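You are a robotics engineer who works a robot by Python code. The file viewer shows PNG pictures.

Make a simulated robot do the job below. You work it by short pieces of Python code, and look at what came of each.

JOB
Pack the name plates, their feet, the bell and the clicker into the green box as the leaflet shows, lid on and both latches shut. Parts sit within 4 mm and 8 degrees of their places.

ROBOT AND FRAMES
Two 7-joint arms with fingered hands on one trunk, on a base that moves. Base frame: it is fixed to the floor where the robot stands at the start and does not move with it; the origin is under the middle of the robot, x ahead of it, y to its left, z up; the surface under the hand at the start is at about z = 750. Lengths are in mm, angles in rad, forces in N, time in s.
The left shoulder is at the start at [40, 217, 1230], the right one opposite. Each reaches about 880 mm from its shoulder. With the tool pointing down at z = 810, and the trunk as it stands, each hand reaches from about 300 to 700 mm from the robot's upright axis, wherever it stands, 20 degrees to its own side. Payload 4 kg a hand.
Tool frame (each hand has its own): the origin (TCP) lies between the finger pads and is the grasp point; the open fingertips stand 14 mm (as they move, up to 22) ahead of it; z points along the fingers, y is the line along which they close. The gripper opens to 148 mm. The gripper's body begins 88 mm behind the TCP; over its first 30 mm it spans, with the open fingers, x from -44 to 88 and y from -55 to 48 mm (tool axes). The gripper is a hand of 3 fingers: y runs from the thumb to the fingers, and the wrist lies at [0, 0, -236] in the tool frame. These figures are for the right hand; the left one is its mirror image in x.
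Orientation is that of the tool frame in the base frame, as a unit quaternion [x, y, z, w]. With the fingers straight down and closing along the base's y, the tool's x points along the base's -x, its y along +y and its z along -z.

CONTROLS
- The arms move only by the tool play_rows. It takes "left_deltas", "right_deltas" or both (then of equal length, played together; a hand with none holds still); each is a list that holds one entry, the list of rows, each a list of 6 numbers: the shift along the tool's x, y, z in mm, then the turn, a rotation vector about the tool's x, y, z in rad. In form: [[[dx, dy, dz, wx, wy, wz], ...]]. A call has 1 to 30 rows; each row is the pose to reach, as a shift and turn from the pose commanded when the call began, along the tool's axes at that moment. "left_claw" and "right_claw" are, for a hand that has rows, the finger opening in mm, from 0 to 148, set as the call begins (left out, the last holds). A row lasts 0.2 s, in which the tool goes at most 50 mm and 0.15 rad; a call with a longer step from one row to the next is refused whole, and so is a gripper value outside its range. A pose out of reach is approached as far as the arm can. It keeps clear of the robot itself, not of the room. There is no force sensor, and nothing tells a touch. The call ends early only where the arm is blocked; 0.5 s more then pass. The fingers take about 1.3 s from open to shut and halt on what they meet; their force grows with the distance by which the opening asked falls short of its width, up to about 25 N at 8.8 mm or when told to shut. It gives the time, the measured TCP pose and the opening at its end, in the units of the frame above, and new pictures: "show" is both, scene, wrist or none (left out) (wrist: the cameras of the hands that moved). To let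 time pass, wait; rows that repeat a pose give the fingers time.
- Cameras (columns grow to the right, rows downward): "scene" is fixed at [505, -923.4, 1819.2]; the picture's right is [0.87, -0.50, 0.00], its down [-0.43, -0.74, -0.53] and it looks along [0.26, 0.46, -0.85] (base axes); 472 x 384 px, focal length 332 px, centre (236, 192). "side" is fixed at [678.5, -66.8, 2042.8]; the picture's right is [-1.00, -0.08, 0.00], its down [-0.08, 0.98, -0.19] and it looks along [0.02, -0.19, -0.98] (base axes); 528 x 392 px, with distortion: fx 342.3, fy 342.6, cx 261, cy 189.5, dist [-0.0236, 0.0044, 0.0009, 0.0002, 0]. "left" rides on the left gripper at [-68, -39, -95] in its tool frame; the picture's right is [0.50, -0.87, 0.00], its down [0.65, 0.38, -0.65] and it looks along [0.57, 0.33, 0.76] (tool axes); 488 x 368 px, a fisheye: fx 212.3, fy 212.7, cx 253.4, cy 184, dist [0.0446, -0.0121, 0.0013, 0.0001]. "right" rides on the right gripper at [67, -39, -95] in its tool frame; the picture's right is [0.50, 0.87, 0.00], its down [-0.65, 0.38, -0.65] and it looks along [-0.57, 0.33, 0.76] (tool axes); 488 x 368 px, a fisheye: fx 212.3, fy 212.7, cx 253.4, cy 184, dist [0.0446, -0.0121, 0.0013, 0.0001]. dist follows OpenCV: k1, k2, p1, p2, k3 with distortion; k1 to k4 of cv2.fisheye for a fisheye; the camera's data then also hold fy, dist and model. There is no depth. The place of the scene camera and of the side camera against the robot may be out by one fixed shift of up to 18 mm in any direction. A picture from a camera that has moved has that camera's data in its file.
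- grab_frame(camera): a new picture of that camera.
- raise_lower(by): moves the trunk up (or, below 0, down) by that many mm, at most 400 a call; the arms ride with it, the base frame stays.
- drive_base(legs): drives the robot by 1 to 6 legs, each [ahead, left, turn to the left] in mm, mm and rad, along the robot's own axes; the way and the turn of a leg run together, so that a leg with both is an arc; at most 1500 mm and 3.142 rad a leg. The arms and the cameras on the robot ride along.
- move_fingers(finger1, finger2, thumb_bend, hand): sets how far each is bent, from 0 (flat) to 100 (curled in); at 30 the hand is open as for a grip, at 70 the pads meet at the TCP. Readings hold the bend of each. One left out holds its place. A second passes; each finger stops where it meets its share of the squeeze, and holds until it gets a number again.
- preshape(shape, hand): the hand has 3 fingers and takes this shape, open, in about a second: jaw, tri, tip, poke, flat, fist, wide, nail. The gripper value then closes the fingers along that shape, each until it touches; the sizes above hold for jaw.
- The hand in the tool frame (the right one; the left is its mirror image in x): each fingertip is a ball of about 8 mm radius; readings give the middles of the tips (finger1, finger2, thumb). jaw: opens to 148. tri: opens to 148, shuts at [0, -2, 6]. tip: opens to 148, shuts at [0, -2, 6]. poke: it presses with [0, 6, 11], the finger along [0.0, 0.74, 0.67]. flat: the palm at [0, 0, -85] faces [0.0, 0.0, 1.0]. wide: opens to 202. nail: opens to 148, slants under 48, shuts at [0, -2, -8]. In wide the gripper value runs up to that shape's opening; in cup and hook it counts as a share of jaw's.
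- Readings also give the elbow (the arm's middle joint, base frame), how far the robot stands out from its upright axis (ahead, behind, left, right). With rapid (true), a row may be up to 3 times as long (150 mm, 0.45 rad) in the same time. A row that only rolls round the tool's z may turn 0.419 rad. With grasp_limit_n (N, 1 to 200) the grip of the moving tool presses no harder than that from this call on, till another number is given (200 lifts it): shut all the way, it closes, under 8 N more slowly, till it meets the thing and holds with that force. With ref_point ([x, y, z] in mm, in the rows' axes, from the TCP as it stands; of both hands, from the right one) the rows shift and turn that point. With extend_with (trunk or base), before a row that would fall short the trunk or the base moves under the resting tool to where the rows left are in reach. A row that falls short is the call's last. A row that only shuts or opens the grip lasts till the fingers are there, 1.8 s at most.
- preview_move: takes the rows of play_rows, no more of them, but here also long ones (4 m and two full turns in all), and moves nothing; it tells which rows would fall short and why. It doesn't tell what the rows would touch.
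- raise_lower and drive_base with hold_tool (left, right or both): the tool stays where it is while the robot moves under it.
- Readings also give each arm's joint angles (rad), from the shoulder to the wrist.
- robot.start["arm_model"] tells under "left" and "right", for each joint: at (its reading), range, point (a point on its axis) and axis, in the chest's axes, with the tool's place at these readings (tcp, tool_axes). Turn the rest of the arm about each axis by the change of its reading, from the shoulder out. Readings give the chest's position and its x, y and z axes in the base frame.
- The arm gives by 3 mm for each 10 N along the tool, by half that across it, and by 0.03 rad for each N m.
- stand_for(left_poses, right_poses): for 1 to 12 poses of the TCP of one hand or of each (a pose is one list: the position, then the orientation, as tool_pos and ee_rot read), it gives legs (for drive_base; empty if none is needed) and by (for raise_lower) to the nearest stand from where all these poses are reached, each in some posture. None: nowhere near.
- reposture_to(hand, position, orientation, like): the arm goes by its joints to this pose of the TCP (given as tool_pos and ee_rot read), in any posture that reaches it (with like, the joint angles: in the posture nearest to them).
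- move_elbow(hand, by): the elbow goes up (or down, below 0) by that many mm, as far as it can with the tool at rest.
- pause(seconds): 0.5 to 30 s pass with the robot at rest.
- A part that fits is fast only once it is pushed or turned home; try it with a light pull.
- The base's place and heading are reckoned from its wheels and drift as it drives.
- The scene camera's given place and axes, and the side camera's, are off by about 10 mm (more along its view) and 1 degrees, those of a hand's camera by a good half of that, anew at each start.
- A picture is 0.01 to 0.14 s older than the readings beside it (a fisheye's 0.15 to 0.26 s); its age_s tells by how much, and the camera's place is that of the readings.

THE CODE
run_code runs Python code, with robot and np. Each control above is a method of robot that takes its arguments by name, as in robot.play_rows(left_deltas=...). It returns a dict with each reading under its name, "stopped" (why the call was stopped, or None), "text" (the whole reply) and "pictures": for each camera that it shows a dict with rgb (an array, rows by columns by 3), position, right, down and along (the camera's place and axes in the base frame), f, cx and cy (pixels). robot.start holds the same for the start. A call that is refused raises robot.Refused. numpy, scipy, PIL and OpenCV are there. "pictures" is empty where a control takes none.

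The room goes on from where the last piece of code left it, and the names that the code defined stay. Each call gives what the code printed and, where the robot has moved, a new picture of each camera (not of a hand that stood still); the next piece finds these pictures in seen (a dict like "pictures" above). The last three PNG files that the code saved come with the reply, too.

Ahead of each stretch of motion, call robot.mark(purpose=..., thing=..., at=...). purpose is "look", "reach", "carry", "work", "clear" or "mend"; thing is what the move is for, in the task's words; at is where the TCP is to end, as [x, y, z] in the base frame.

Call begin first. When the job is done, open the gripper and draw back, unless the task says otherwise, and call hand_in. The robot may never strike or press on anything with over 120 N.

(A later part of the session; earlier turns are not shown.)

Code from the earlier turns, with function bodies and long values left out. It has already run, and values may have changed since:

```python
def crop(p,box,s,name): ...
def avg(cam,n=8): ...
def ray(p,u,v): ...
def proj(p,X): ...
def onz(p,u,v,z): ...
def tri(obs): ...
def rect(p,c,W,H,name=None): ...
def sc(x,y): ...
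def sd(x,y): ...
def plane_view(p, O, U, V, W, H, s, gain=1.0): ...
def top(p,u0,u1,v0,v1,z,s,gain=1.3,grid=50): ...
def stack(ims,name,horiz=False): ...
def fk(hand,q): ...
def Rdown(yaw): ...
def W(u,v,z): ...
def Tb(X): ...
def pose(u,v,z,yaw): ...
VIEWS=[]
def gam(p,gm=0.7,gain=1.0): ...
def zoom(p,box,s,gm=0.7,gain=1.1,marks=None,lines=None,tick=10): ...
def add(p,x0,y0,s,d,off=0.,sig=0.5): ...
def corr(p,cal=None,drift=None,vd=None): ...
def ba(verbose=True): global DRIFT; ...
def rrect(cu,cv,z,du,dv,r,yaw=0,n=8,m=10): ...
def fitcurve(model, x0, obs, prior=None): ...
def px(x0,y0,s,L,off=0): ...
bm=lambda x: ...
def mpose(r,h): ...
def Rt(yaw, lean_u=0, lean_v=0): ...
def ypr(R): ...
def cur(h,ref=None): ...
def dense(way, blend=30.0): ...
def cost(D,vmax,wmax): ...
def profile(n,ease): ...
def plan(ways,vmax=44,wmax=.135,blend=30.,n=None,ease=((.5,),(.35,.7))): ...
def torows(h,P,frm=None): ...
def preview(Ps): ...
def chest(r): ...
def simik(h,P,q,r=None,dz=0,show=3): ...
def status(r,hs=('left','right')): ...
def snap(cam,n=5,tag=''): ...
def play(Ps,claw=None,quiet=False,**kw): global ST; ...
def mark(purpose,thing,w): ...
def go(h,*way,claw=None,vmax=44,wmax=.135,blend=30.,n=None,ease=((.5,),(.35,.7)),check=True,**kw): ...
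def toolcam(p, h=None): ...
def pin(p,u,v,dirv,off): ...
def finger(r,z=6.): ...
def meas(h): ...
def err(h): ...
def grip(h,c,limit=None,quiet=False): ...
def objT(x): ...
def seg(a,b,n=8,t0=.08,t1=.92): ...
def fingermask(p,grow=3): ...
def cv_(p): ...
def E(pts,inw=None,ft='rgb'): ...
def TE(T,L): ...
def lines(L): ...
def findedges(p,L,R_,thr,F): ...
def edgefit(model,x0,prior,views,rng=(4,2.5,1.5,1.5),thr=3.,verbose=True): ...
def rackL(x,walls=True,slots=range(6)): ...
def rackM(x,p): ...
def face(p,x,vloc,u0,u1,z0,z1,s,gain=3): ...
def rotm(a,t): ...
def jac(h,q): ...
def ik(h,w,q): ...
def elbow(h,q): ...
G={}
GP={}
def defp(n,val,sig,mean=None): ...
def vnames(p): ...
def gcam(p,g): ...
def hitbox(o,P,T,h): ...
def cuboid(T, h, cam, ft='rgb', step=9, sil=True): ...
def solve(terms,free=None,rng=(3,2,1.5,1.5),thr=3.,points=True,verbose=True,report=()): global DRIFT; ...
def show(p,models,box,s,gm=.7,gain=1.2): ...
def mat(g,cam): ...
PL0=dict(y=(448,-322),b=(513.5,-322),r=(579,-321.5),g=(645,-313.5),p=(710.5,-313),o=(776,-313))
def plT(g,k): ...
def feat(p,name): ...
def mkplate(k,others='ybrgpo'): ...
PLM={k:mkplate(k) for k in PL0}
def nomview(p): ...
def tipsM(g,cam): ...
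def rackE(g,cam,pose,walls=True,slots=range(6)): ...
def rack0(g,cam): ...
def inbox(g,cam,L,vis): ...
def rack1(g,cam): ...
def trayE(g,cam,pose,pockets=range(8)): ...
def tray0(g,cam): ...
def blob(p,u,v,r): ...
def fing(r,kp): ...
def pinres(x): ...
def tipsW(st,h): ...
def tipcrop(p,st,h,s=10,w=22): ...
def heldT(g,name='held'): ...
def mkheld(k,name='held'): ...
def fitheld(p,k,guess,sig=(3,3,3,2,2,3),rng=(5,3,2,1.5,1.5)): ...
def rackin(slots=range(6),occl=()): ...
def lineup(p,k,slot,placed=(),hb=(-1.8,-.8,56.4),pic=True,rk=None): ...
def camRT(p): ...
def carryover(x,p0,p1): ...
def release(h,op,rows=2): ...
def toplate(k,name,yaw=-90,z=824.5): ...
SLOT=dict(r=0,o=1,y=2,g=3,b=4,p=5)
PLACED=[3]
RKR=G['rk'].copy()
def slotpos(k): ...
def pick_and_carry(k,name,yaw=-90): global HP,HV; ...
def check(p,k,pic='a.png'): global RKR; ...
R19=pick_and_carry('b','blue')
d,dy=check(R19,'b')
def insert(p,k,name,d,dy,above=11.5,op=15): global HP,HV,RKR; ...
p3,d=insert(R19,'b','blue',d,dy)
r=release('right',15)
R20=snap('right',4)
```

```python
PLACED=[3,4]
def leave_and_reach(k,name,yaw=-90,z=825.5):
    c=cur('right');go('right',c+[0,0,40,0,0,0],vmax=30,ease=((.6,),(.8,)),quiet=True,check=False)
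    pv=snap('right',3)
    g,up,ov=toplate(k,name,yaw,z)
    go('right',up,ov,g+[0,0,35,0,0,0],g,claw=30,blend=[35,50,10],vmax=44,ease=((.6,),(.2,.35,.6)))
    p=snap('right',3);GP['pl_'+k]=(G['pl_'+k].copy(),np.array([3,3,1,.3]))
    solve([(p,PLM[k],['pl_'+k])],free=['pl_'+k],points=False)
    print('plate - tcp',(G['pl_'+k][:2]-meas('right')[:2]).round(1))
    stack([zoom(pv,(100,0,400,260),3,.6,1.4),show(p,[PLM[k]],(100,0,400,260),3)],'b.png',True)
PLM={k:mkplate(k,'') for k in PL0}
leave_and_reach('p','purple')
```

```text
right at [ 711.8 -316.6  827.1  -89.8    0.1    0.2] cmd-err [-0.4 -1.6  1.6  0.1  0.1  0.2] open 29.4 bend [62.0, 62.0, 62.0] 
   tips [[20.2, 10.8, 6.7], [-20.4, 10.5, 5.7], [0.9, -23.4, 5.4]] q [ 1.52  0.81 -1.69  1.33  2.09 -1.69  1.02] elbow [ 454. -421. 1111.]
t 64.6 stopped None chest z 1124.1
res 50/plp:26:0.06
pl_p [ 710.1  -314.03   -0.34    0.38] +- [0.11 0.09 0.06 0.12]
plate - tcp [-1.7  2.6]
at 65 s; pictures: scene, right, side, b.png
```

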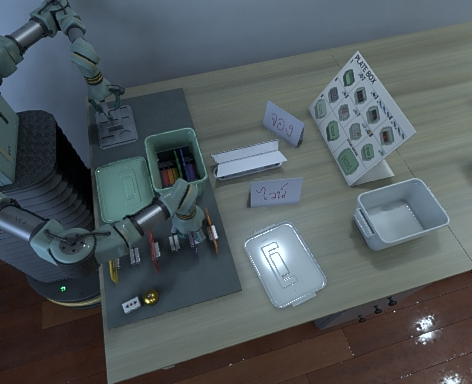

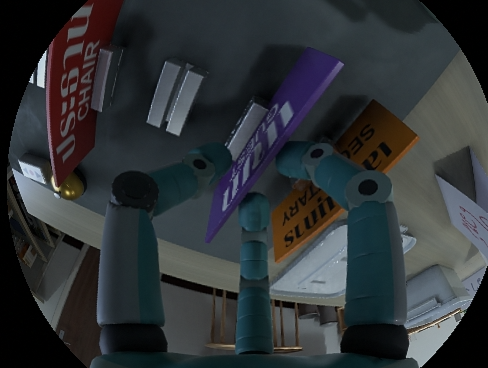

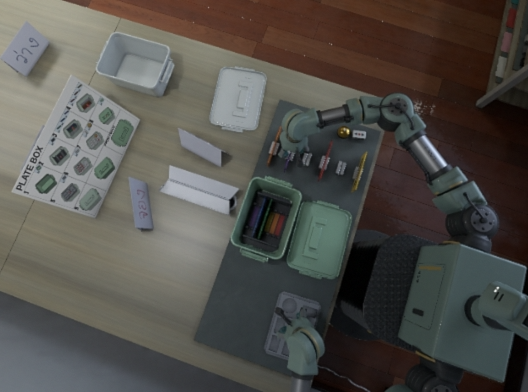

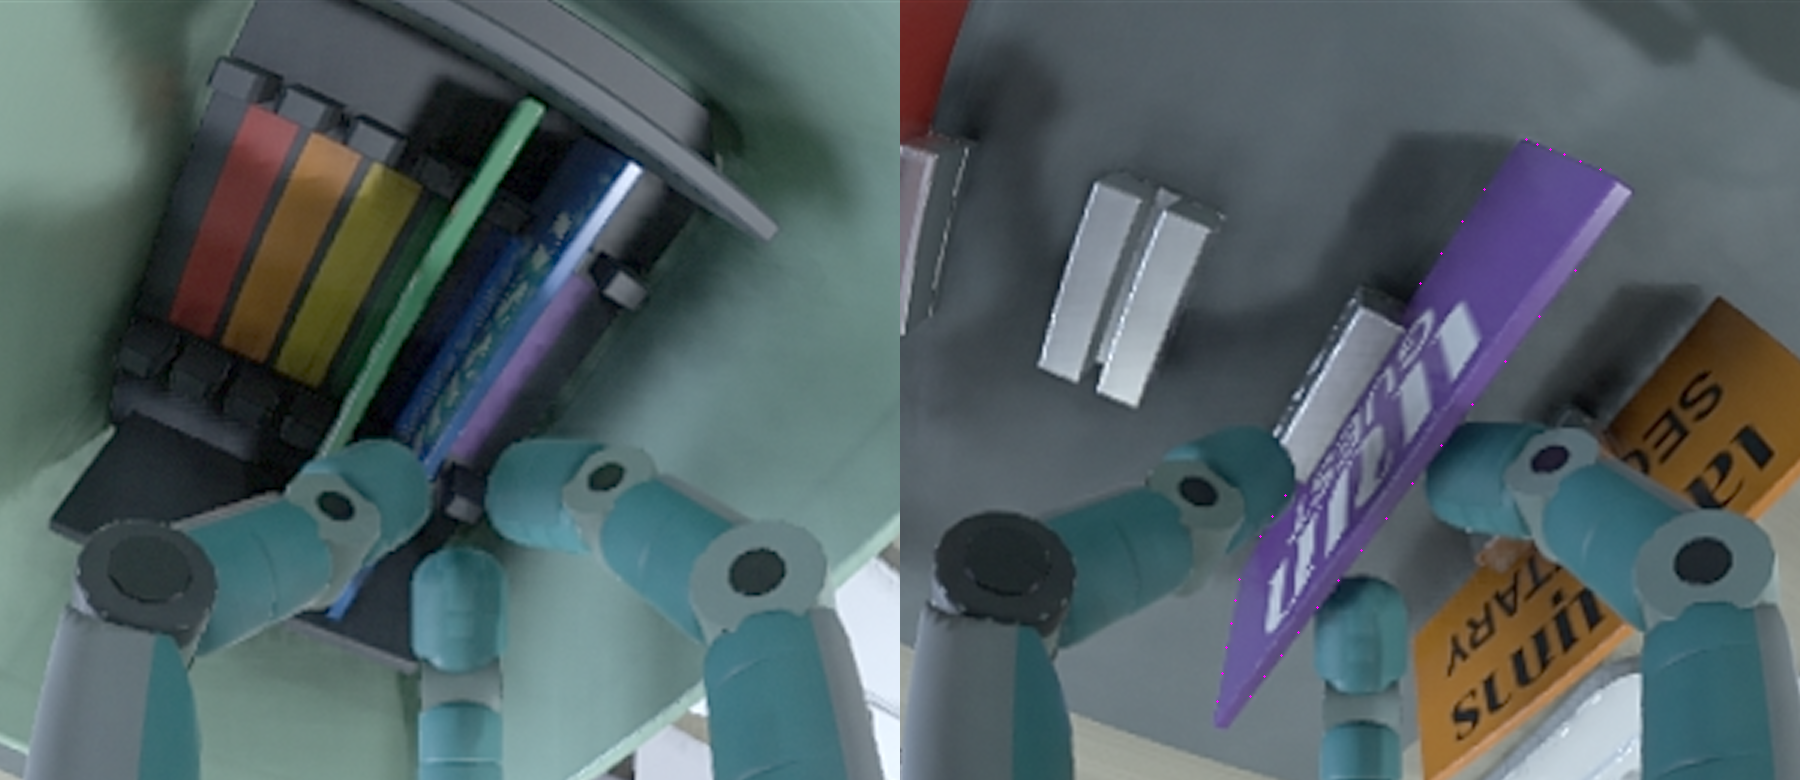

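```python
def check(p,k,pic='a.png',refit=True):
    global RKR
    h=carryover(HP,HV,p);defp('held',h,[.7,.7,.7,.7,.7,1.5])
    if refit: solve([(p,mkheld(k),['held'])],free=['held'],points=False,rng=(2.5,2,1.5))
    H=G['held'];print(' carried over',h.round(1))
    occ=[(heldT(G),G['pdim'][:3]/2+2)];T=objT(RKR)
    for j in PLACED: occ.append(((lambda j:lambda L:T(np.asarray(L,float)+[(j-2.5)*20,0,35]))(j),np.array([5,77,32])))
    defp('rk',RKR,[2,2,1,.5,.2,.2]);m=rackin(occl=occ);solve([(p,m,['rk'])],free=['rk'],points=False,rng=(4,3,2,1.5,1.5))
    s=Tb(objT(G['rk'])([(SLOT[k]-2.5)*20,0,G['rdim'][3]]));d=s-H[:3]
    print('slot',s.round(1),'shift',d.round(1),'(carried over:',(s-h[:3]).round(1),') dyaw %.2f'%(G['rk'][3]-H[3]),'tilts',H[4:].round(1))
    if pic: show(p,[mkheld(k),m],(60,0,440,280),3.4,.6,1.4).save(pic)
    return d,G['rk'][3]-H[3]
def seated(p,k,rk=None):
    # top face of a plate standing in the rack
    rk=G['rk'] if rk is None else rk;s=Tb(objT(rk)([(SLOT[k]-2.5)*20,0,G['rdim'][3]+59.5]))
    defp('tp',[s[0],s[1],s[2],rk[3]],[4,3,.01,1])
    def topf(g,cam):
        x=g['tp'];T=objT([*x,0,0]);L=TE(T,[E(seg((2*a,-74,0),(2*a,74,0),24),(-a,0,0),'lum') for a in(-1,1)]+[E(seg((-2,74.5*a,0),(2,74.5*a,0),3,.3,.7),(0,-a,0),'lum') for a in(-1,1)]);return L,np.ones(54,bool)
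    solve([(p,topf,['tp'])],free=['tp'],points=False,rng=(5,3,2,1.5),verbose=False);print(k,'top offset',(G['tp'][:3]-s).round(1),'yaw %.1f'%(G['tp'][3]-rk[3]));return topf
pv=VIEWS[49];m=seated(pv,'g');m=seated(pv,'b')
RKR=(RKR+G['rk'])/2;RKR[4:]=0
R21=pick_and_carry('p','purple')
d,dy=check(R21,'p')
```

```text
g top offset [-3.9 -1.6  0. ] yaw -0.4
b top offset [ 0.3 -1.  -0. ] yaw -0.1
right at [ 711.9 -316.6  827.   -89.8    0.1    0.2] cmd-err [-0.3 -1.6  1.5  0.1  0.1  0.2] open 2.8 bend [71.0, 71.0, 68.0] 
   tips [[4.5, 3.5, 6.1], [-6.4, 4.2, 4.6], [0.5, -9.5, 5.8]] q [ 1.52  0.81 -1.69  1.33  2.09 -1.69  1.02] elbow [ 454. -421. 1111.]
t 66.2 stopped None chest z 1124.0
res 51/held:52:0.04
held [ 709.8  -315.39  768.42   -0.13   -0.13   -0.76] +- [0.1  0.1  0.48 0.1  0.2  0.15]
 top in tool [ 1.3 -2.9 -0.2] bottom in tool [ 1.  -2.3 58.6]
right at [767.  -43.8 897.7 -89.8   0.2   0. ] cmd-err [ 1.1  0.7  0.7 -0.1  0.2  0. ] open 3.4 bend [71.0, 71.0, 68.0] 
   tips [[5.6, 3.8, 4.5], [-4.9, 4.4, 4.4], [-0.4, -9.4, 4.7]] q [ 1.66  0.19 -1.74  1.    2.29 -1.8   1.35] elbow [ 543. -218. 1154.]
t 70.3 stopped None chest z 1124.5
res 52/held:62:0.14
held [764.28 -42.05 839.77  -0.15  -0.14   0.86] +- [0.1  0.1  0.41 0.1  0.2  0.13]
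 carried over [765.  -42.4 839.5  -0.1  -0.3  -0.8]
res 52/rackin_:103:0.25
rk [712.2  -45.24 762.62   0.2   -0.2    0.05] +- [0.08 0.17 0.33 0.11 0.15 0.18]
slot [762.2 -45.1 767.4] shift [ -2.1  -3.  -72.4] (carried over: [ -2.8  -2.6 -72.1] ) dyaw 0.35 tilts [-0.1  0.9]
at 70 s; pictures: scene, right, side, a.png
```

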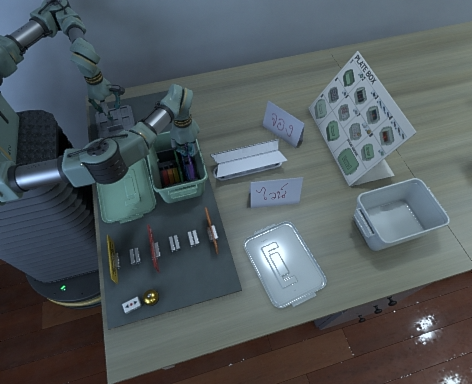

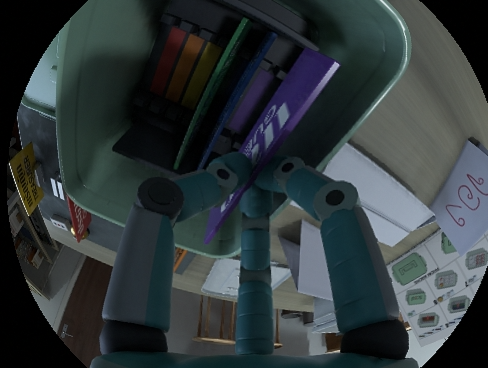

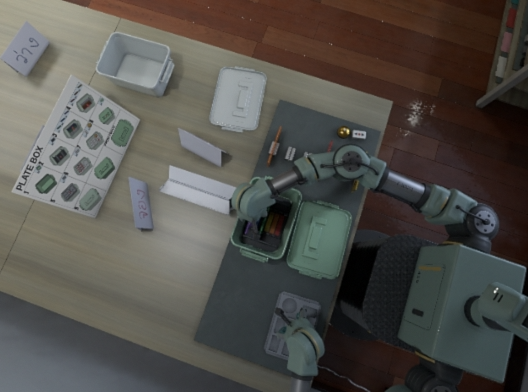

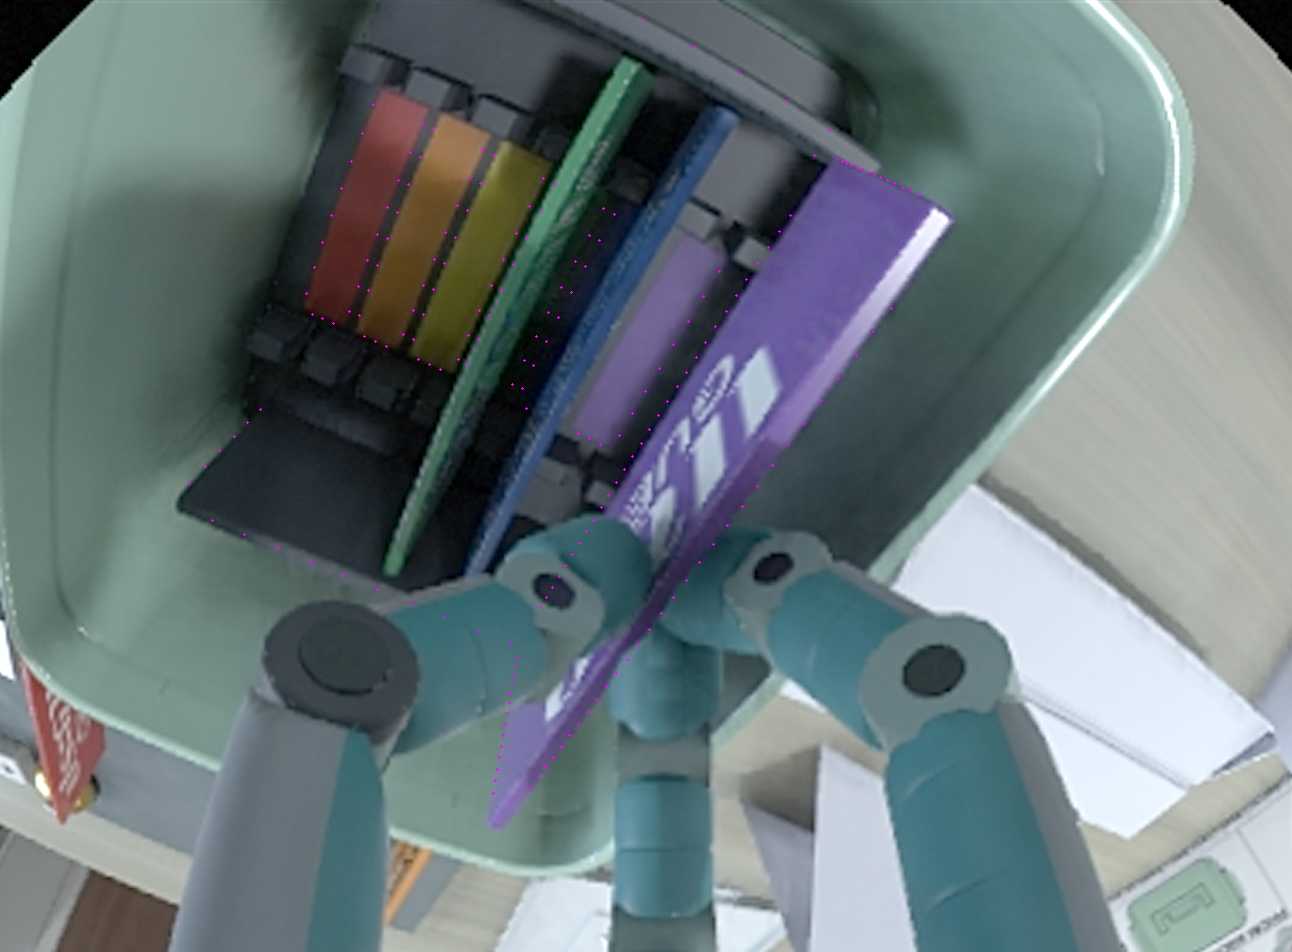

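```python
def insert(p,k,name,d,dy,above=11.5,op=14):
    global HP,HV,RKR
    HP,HV=G['held'].copy(),p;RKR=(RKR+G['rk'])/2;RKR[4:]=0
    t=cur('right')+[d[0],d[1],0,dy*.7,0,0]
    go('right',t+[0,0,-3,0,0,0],t+[0,0,d[2]+21.5,0,0,0],vmax=18,blend=3,quiet=True)
    p2=snap('right',4);d,dy=check(p2,k,None,False)
    assert abs(d[0])<4 and abs(d[1])<3.5 and -25<d[2]<-17,d
    t=cur('right')+[d[0]*.6,d[1]*.4,0,0,0,0]
    go('right',t+[0,0,-2,0,0,0],t+[0,0,d[2]+above,0,0,0],vmax=7,blend=2,ease=((.7,),(.6,)))
    p3=snap('right',4);d,dy=check(p3,k,None,False)
    stack([zoom(q,(140,0,400,260),3.4,.6,1.5) for q in(p2,p3)],'a.png',True)
    return p3,d
p3,d=insert(R21,'p','purple',d,dy)
```

```text
carried over [762.9 -46.1 787.9   0.4  -0.1   1. ]
res 53/rackin_:79:0.22
rk [714.96 -44.65 761.64  -0.13  -0.06  -0.09] +- [0.08 0.14 0.28 0.08 0.15 0.17]
slot [765.  -44.8 766.5] shift [  2.1   1.4 -21.4] (carried over: [  2.1   1.4 -21.4] ) dyaw -0.51 tilts [-0.1  1. ]
right at [765.7 -47.  837.2 -89.3  -0.   -0.3] cmd-err [ 0.6 -0.   1.   0.1 -0.  -0.3] open 3.4 bend [71.0, 71.0, 68.0] 
   tips [[5.6, 3.8, 4.5], [-4.9, 4.4, 4.4], [-0.4, -9.4, 4.7]] q [ 1.56  0.2  -1.74  1.    2.17 -1.7   1.3 ] elbow [ 545. -222. 1113.]
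t 72.7 stopped None chest z 1124.4
 carried over [764.3 -46.  777.1   0.4  -0.1   1.1]
res 54/rackin_:69:0.16
rk [714.68 -44.62 761.87  -0.04  -0.19  -0.12] +- [0.08 0.13 0.26 0.07 0.14 0.16]
slot [764.7 -44.6 766.8] shift [  0.3   1.3 -10.3] (carried over: [  0.3   1.3 -10.3] ) dyaw -0.42 tilts [-0.1  1.1]
at 73 s; pictures: scene, right, side, a.png
```

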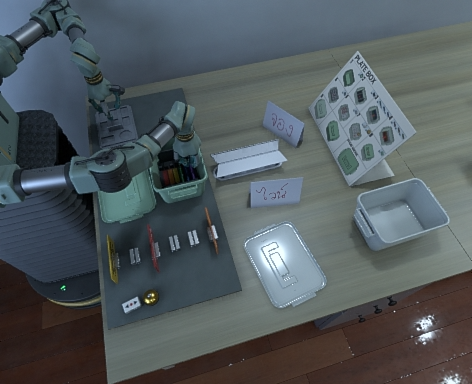

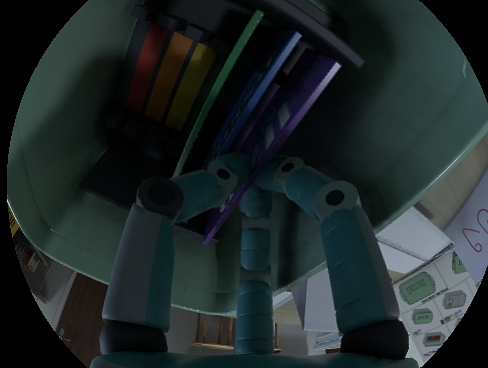

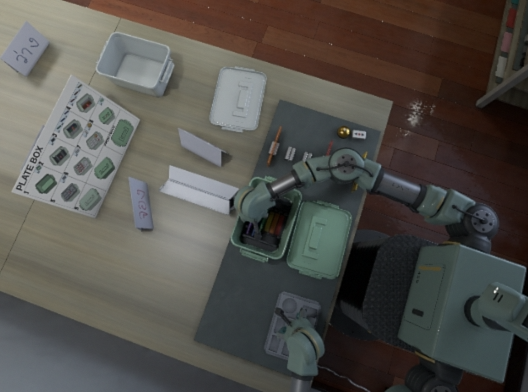

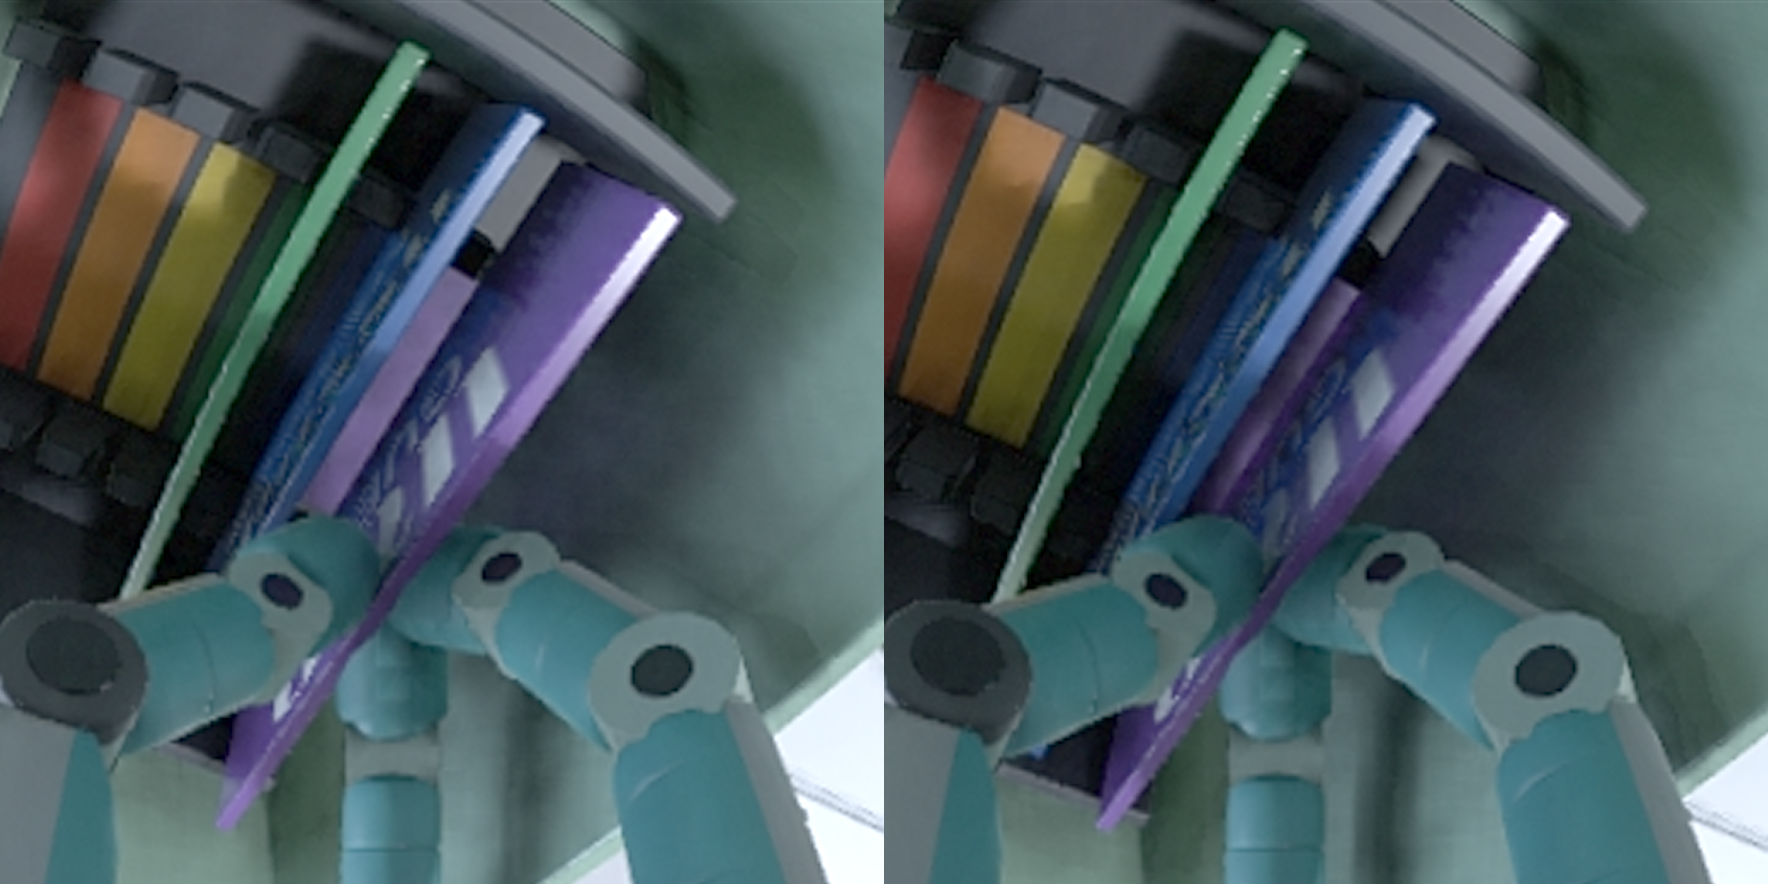

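```python
mark('clear','purple name plate',(765,-45,880))
release('right',14);PLACED=[3,4,5]
c=cur('right');go('right',c+[0,0,40,0,0,0],vmax=30,ease=((.6,),(.8,)),quiet=True,check=False)
pv=snap('right',3)
g=np.array([G['pl_r'][0]-2.2,G['pl_r'][1]+.6,825,90.1,0,0]);mark('reach','red name plate',g)
c=cur('right')
go('right',(c[0]-3,c[1],925,-80),(g[0],g[1],915,80),g+[0,0,45,0,0,0],claw=30,blend=[35,40],vmax=44,wmax=.145,ease=((.6,),(.5,)))
R22=snap('right',4)
solve([(R22,PLM['r'],['pl_r'])],free=['pl_r'],points=False)
print('plate - tcp',(G['pl_r'][:2]-meas('right')[:2]).round(1))
stack([zoom(pv,(100,0,400,260),3,.6,1.4),show(R22,[PLM['r'],PLM['o'],PLM['y']],(100,0,400,260),3)],'b.png',True)
```

```text
right at [ 575.3 -323.2  870.8   90.    -0.2    0.1] cmd-err [-0.4 -0.4  0.8 -0.1 -0.2  0.1] open 30.8 bend [62.0, 62.0, 61.0] 
   tips [[18.6, 10.9, 5.7], [-20.4, 12.2, 6.2], [-0.4, -23.2, 4.7]] q [ 1.11  1.09 -0.99  1.95  2.24 -2.25 -1.56] elbow [ 357. -492. 1050.]
t 81.2 stopped None chest z 1121.0
res 56/plr:28:0.05
pl_r [ 577.92 -322.84   -0.27   -0.06] +- [0.14 0.11 0.09 0.15]
plate - tcp [2.6 0.4]
at 81 s; pictures: scene, right, side, b.png
```

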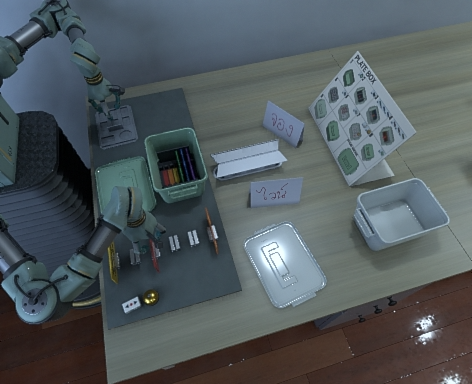

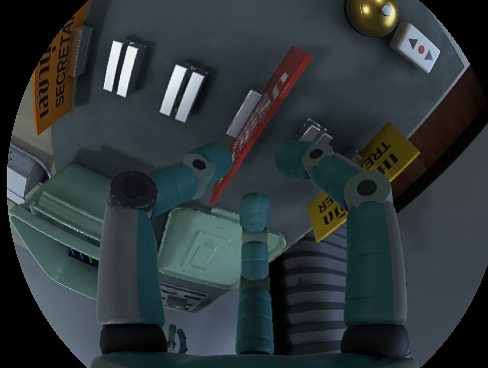

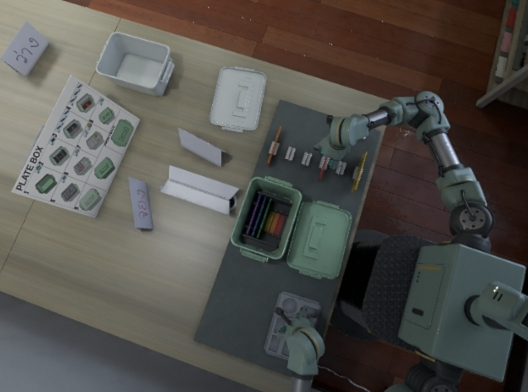

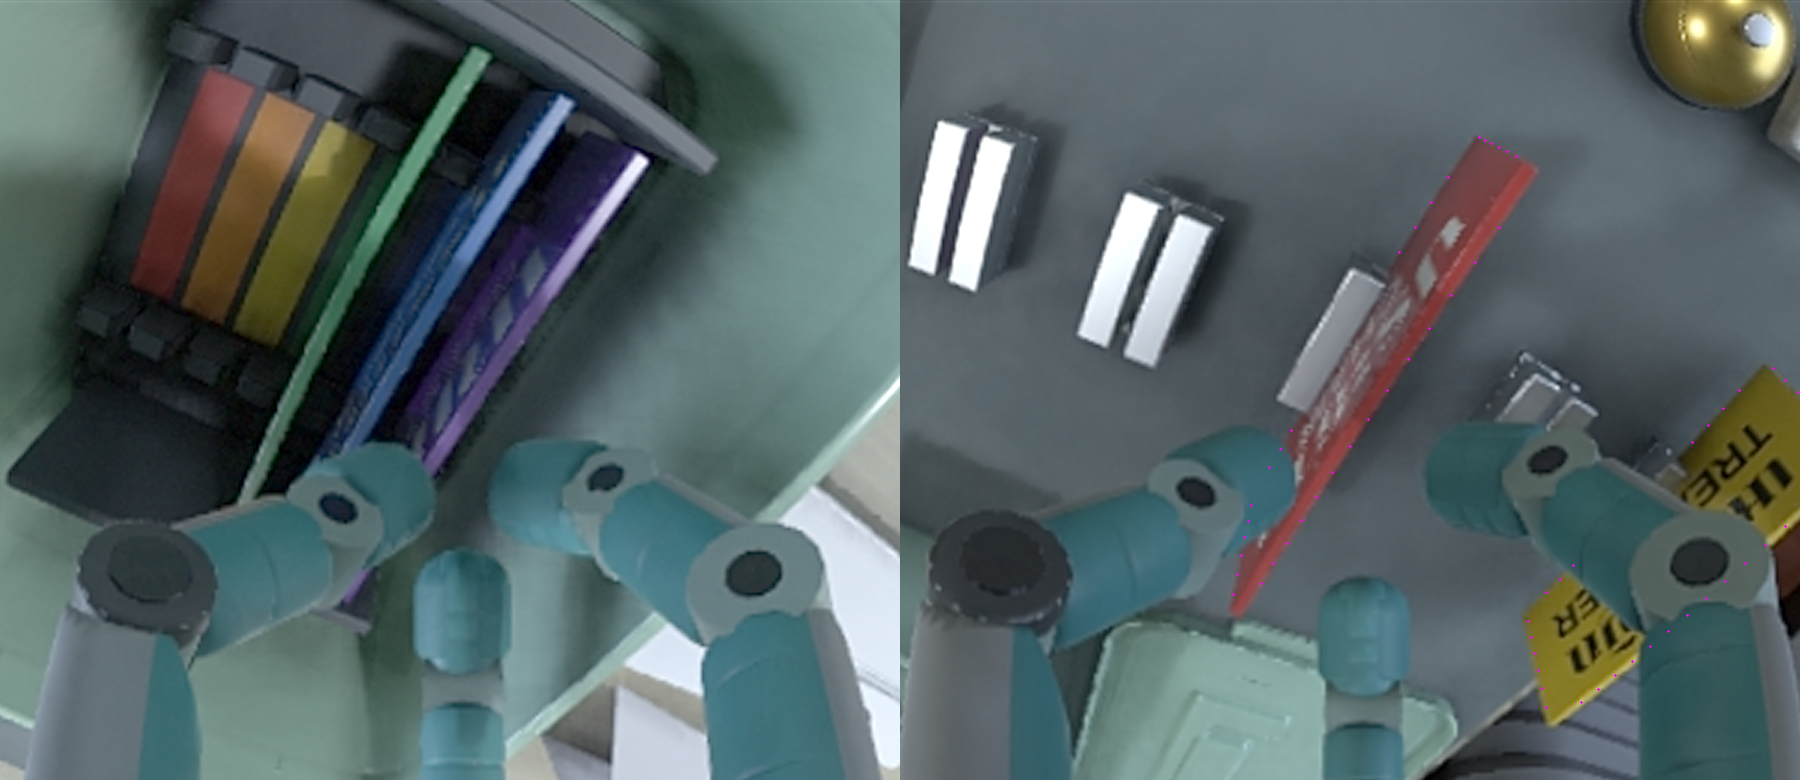

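```python
go('right',g,vmax=22,ease=((.6,),(.3,.6)))
RKR=np.array([714.2,-44.2,762,0.05,0,0])
R23=pick_and_carry('r','red',90)
d,dy=check(R23,'r')
```

```text
right at [ 576.4 -323.   827.    90.    -0.1    0.2] cmd-err [ 0.7 -0.1  2.  -0.1 -0.1  0.2] open 30.8 bend [62.0, 62.0, 61.0] 
   tips [[18.6, 10.9, 5.7], [-20.4, 12.2, 6.2], [-0.4, -23.2, 4.7]] q [ 0.97  1.07 -0.96  1.93  2.09 -2.15 -1.65] elbow [ 352. -486. 1027.]
t 82.6 stopped None chest z 1121.0
right at [ 576.4 -323.2  826.5   90.    -0.2    0.1] cmd-err [ 0.7 -0.3  1.5 -0.1 -0.2  0.1] open 1.7 bend [71.0, 71.0, 69.0] 
   tips [[5.8, 4.6, 5.1], [-5.8, 4.4, 4.9], [0.7, -9.4, 6.0]] q [ 0.97  1.07 -0.96  1.93  2.09 -2.15 -1.65] elbow [ 351. -490. 1026.]
t 84.3 stopped None chest z 1121.0
res 57/held:54:0.04
held [ 576.83 -322.49  768.7    -0.4     0.28    2.81] +- [0.11 0.1  0.51 0.09 0.19 0.15]
 top in tool [-0.4 -3.3 -0.9] bottom in tool [-0.5 -0.6 57.8]
right at [664.6 -45.2 898.   90.5   0.    0. ] cmd-err [ 0.8 -0.3  1.  -0.   0.   0. ] open 2.0 bend [71.0, 71.0, 69.0] 
   tips [[5.8, 4.6, 5.1], [-5.2, 4.0, 5.4], [-0.4, -10.0, 5.3]] q [ 1.42  0.37 -1.29  1.59  2.25 -2.26 -1.16] elbow [ 528. -286. 1082.]
t 88.3 stopped None chest z 1120.2
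res 58/held:63:0.22
held [666.08 -44.26 842.11  -0.93   0.88   1.08] +- [0.1  0.11 0.41 0.1  0.2  0.13]
 carried over [665.3 -45.  840.8   0.    0.1   2.9]
res 58/rackin_:75:0.15
rk [712.2  -44.87 763.72  -0.24   0.28   0.03] +- [0.07 0.17 0.42 0.13 0.17 0.18]
slot [662.2 -44.7 768.6] shift [ -3.9  -0.4 -73.5] (carried over: [ -3.1   0.3 -72.3] ) dyaw 0.69 tilts [0.9 1.1]
at 88 s; pictures: scene, right, side, a.png
```

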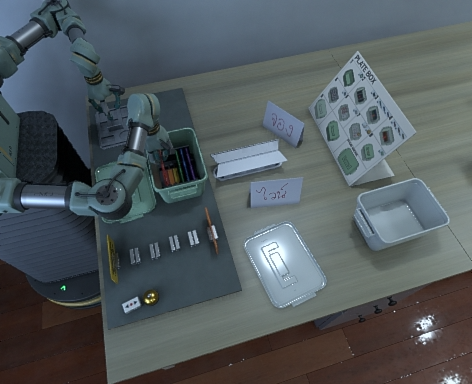

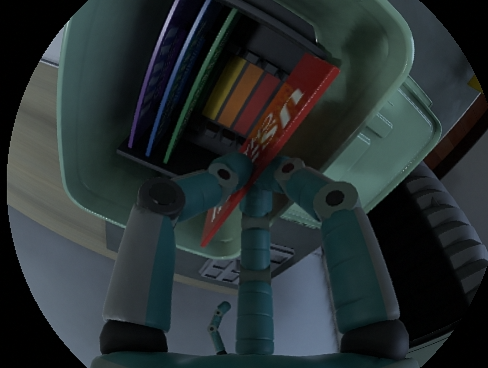

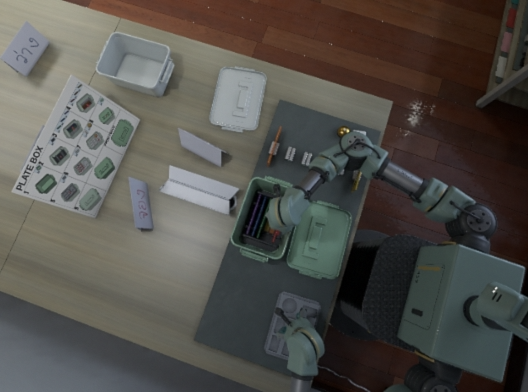

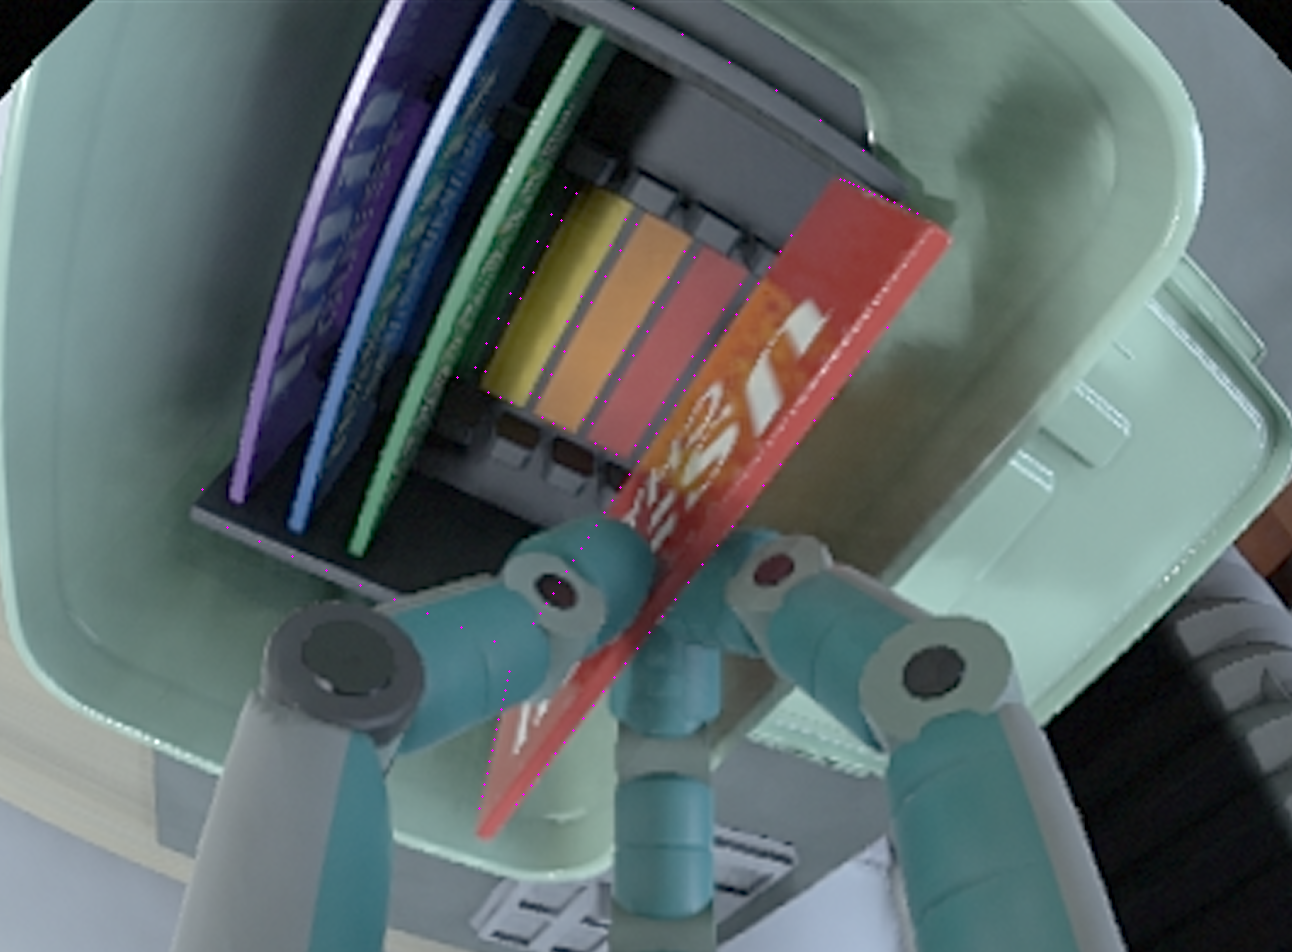

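```python
d[0]=-3.2
p3,d=insert(R23,'r','red',d,dy,above=10)
```

```text
carried over [662.7 -45.2 789.3  -0.4   0.8   1. ]
res 59/rackin_:61:0.20
rk [712.88 -44.28 762.6   -0.3    0.04   0.04] +- [0.06 0.17 0.33 0.12 0.17 0.18]
slot [662.9 -44.  767.5] shift [  0.2   1.2 -21.9] (carried over: [  0.2   1.2 -21.9] ) dyaw 0.14 tilts [0.8 1. ]
right at [661.1 -46.6 832.7  90.9  -0.2  -0. ] cmd-err [ 0.5 -1.8 -0.4 -0.1 -0.2 -0. ] open 2.0 bend [71.0, 71.0, 69.0] 
   tips [[5.8, 4.6, 5.1], [-5.2, 4.0, 5.4], [-0.4, -10.0, 5.3]] q [ 1.27  0.37 -1.27  1.6   2.07 -2.2  -1.23] elbow [ 519. -286. 1029.]
t 90.7 stopped None chest z 1120.2
 carried over [661.9 -43.7 775.8  -0.4   0.8   1.2]
res 60/rackin_:59:0.21
rk [711.79 -43.8  759.72  -0.41  -0.24   0.21] +- [0.05 0.18 0.25 0.11 0.17 0.16]
slot [661.8 -43.4 764.7] shift [ -0.1   0.3 -11. ] (carried over: [ -0.1   0.3 -11. ] ) dyaw -0.00 tilts [0.8 1.2]
at 91 s; pictures: scene, right, side, a.png
```

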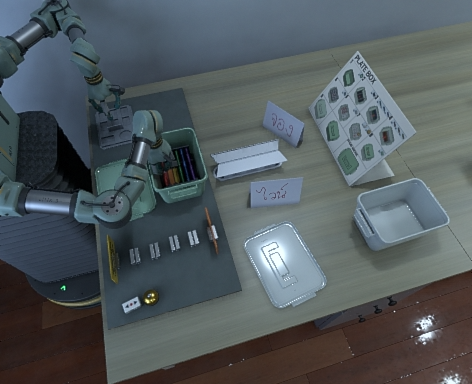

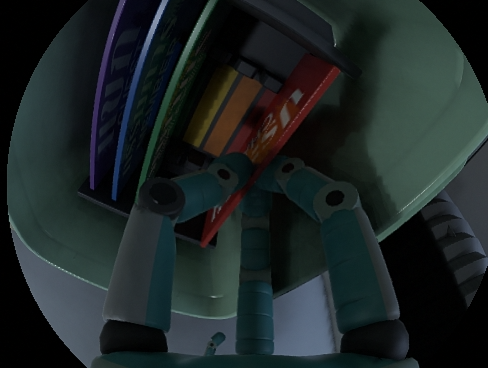

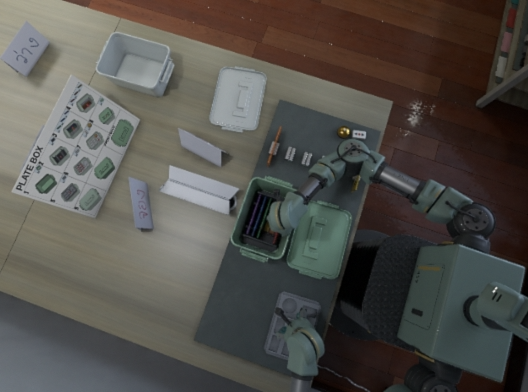

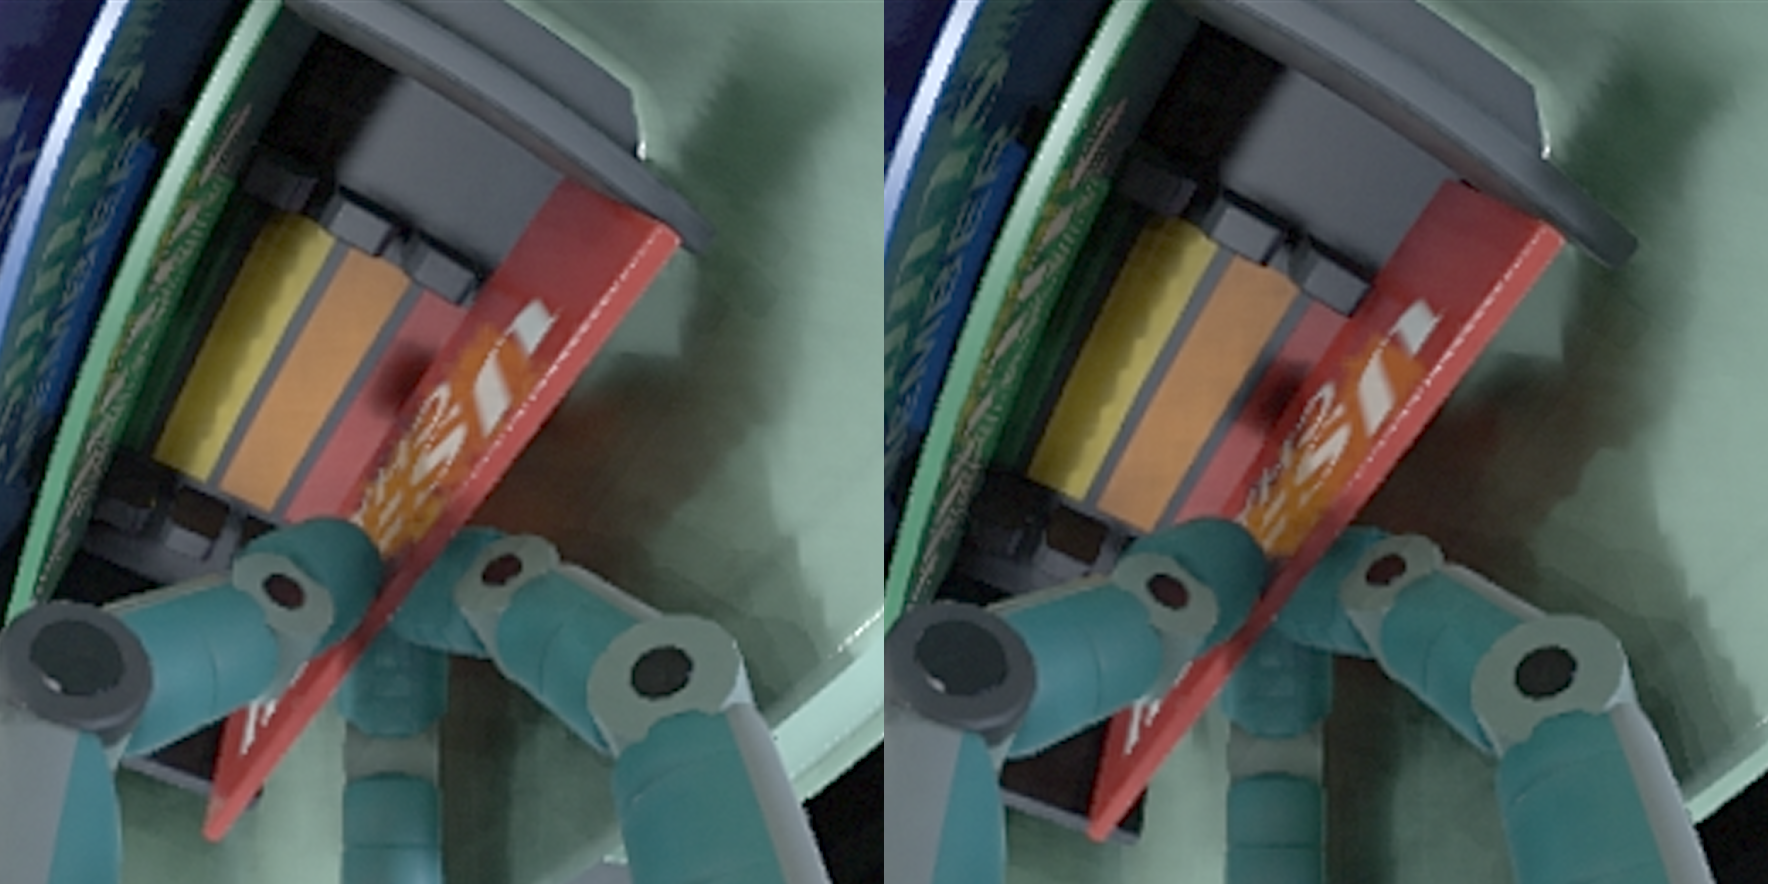

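```python
mark('clear','red name plate',(662,-45,875))
release('right',14);PLACED=[0,3,4,5]
leave_and_reach('o','orange',90,825)
```

```text
right at [ 774.3 -316.8  826.6   90.    -0.1    0.1] cmd-err [ 0.4 -1.6  1.6 -0.1 -0.1  0.1] open 30.9 bend [62.0, 62.0, 62.0] 
   tips [[20.0, 12.1, 6.4], [-19.9, 11.9, 4.4], [0.4, -21.6, 4.6]] q [ 1.23  0.54 -0.9   0.89  1.78 -2.16 -2.19] elbow [ 494. -346. 1032.]
t 96.6 stopped None chest z 1122.7
res 62/plo:26:0.10
pl_o [ 775.06 -315.32   -0.33    0.09] +- [0.1  0.08 0.07 0.12]
plate - tcp [0.7 1.5]
at 97 s; pictures: scene, right, side, b.png
```

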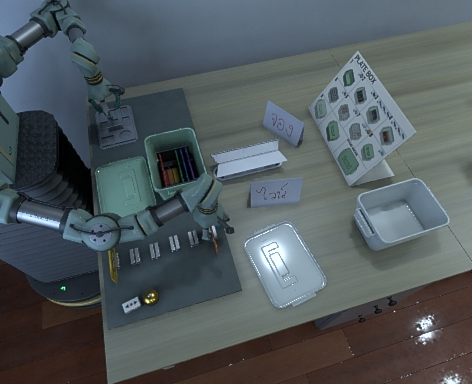

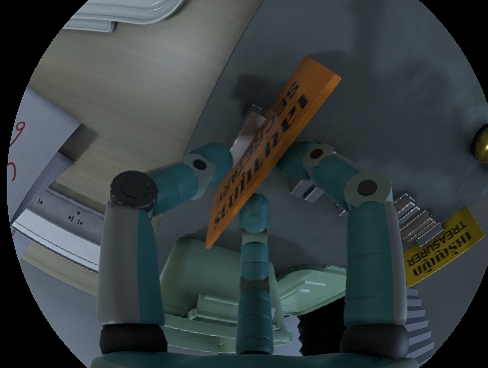

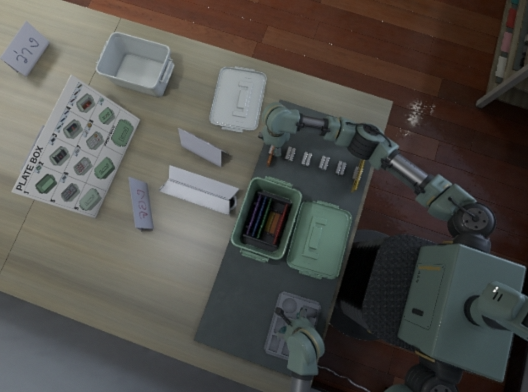

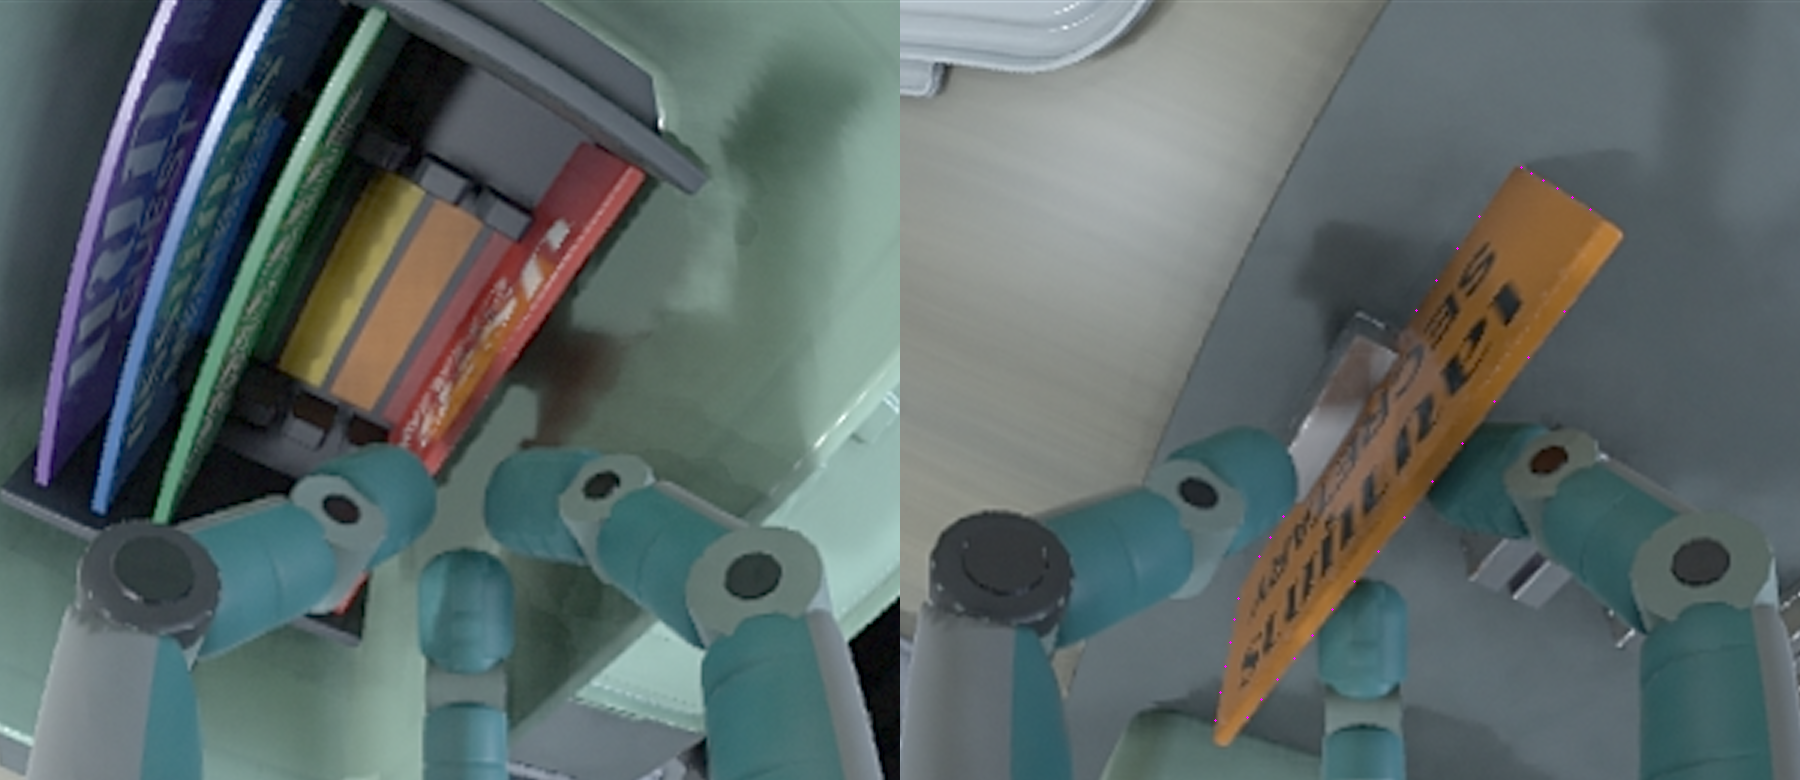

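```python
RKR=np.array([712.6,-44.4,762,-.25,0,0])
R24=pick_and_carry('o','orange',90)
d,dy=check(R24,'o')
```

```text
right at [ 774.1 -316.5  826.4   90.    -0.2    0.1] cmd-err [ 0.1 -1.3  1.4 -0.1 -0.2  0.1] open 4.4 bend [70.0, 71.0, 68.0] 
   tips [[5.3, 4.1, 5.2], [-5.2, 3.2, 6.1], [-0.3, -12.2, 6.2]] q [ 1.23  0.54 -0.9   0.89  1.78 -2.16 -2.19] elbow [ 494. -346. 1032.]
t 98.2 stopped None chest z 1122.7
res 63/held:57:0.07
held [ 775.59 -315.82  769.03   -0.4    -0.01    3.91] +- [0.12 0.11 0.55 0.09 0.19 0.15]
 top in tool [-0.7 -5.5 -1.3] bottom in tool [-0.6 -1.7 57.4]
right at [681.8 -46.9 897.2  90.   -0.3   0.1] cmd-err [ 0.7 -2.   0.2 -0.2 -0.3  0.1] open 4.5 bend [71.0, 71.0, 68.0] 
   tips [[5.3, 3.3, 4.5], [-5.4, 2.8, 4.9], [0.2, -9.9, 4.6]] q [ 1.44  0.35 -1.28  1.51  2.24 -2.26 -1.21] elbow [ 533. -279. 1076.]
t 102.3 stopped None chest z 1112.0
res 64/held:64:0.23
held [685.1  -43.08 841.68  -0.55   0.88   0.88] +- [0.1  0.11 0.43 0.1  0.2  0.13]
 carried over [682.2 -43.7 840.2  -0.4   0.1   3.9]
res 64/rackin_:70:0.19
rk [712.33 -44.4  762.35  -0.01   0.27  -0.07] +- [0.08 0.18 0.44 0.12 0.17 0.18]
slot [682.3 -44.4 767.1] shift [ -2.8  -1.3 -74.5] (carried over: [  0.2  -0.7 -73.1] ) dyaw 0.53 tilts [0.9 0.9]
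at 102 s; pictures: scene, right, side, a.png
```

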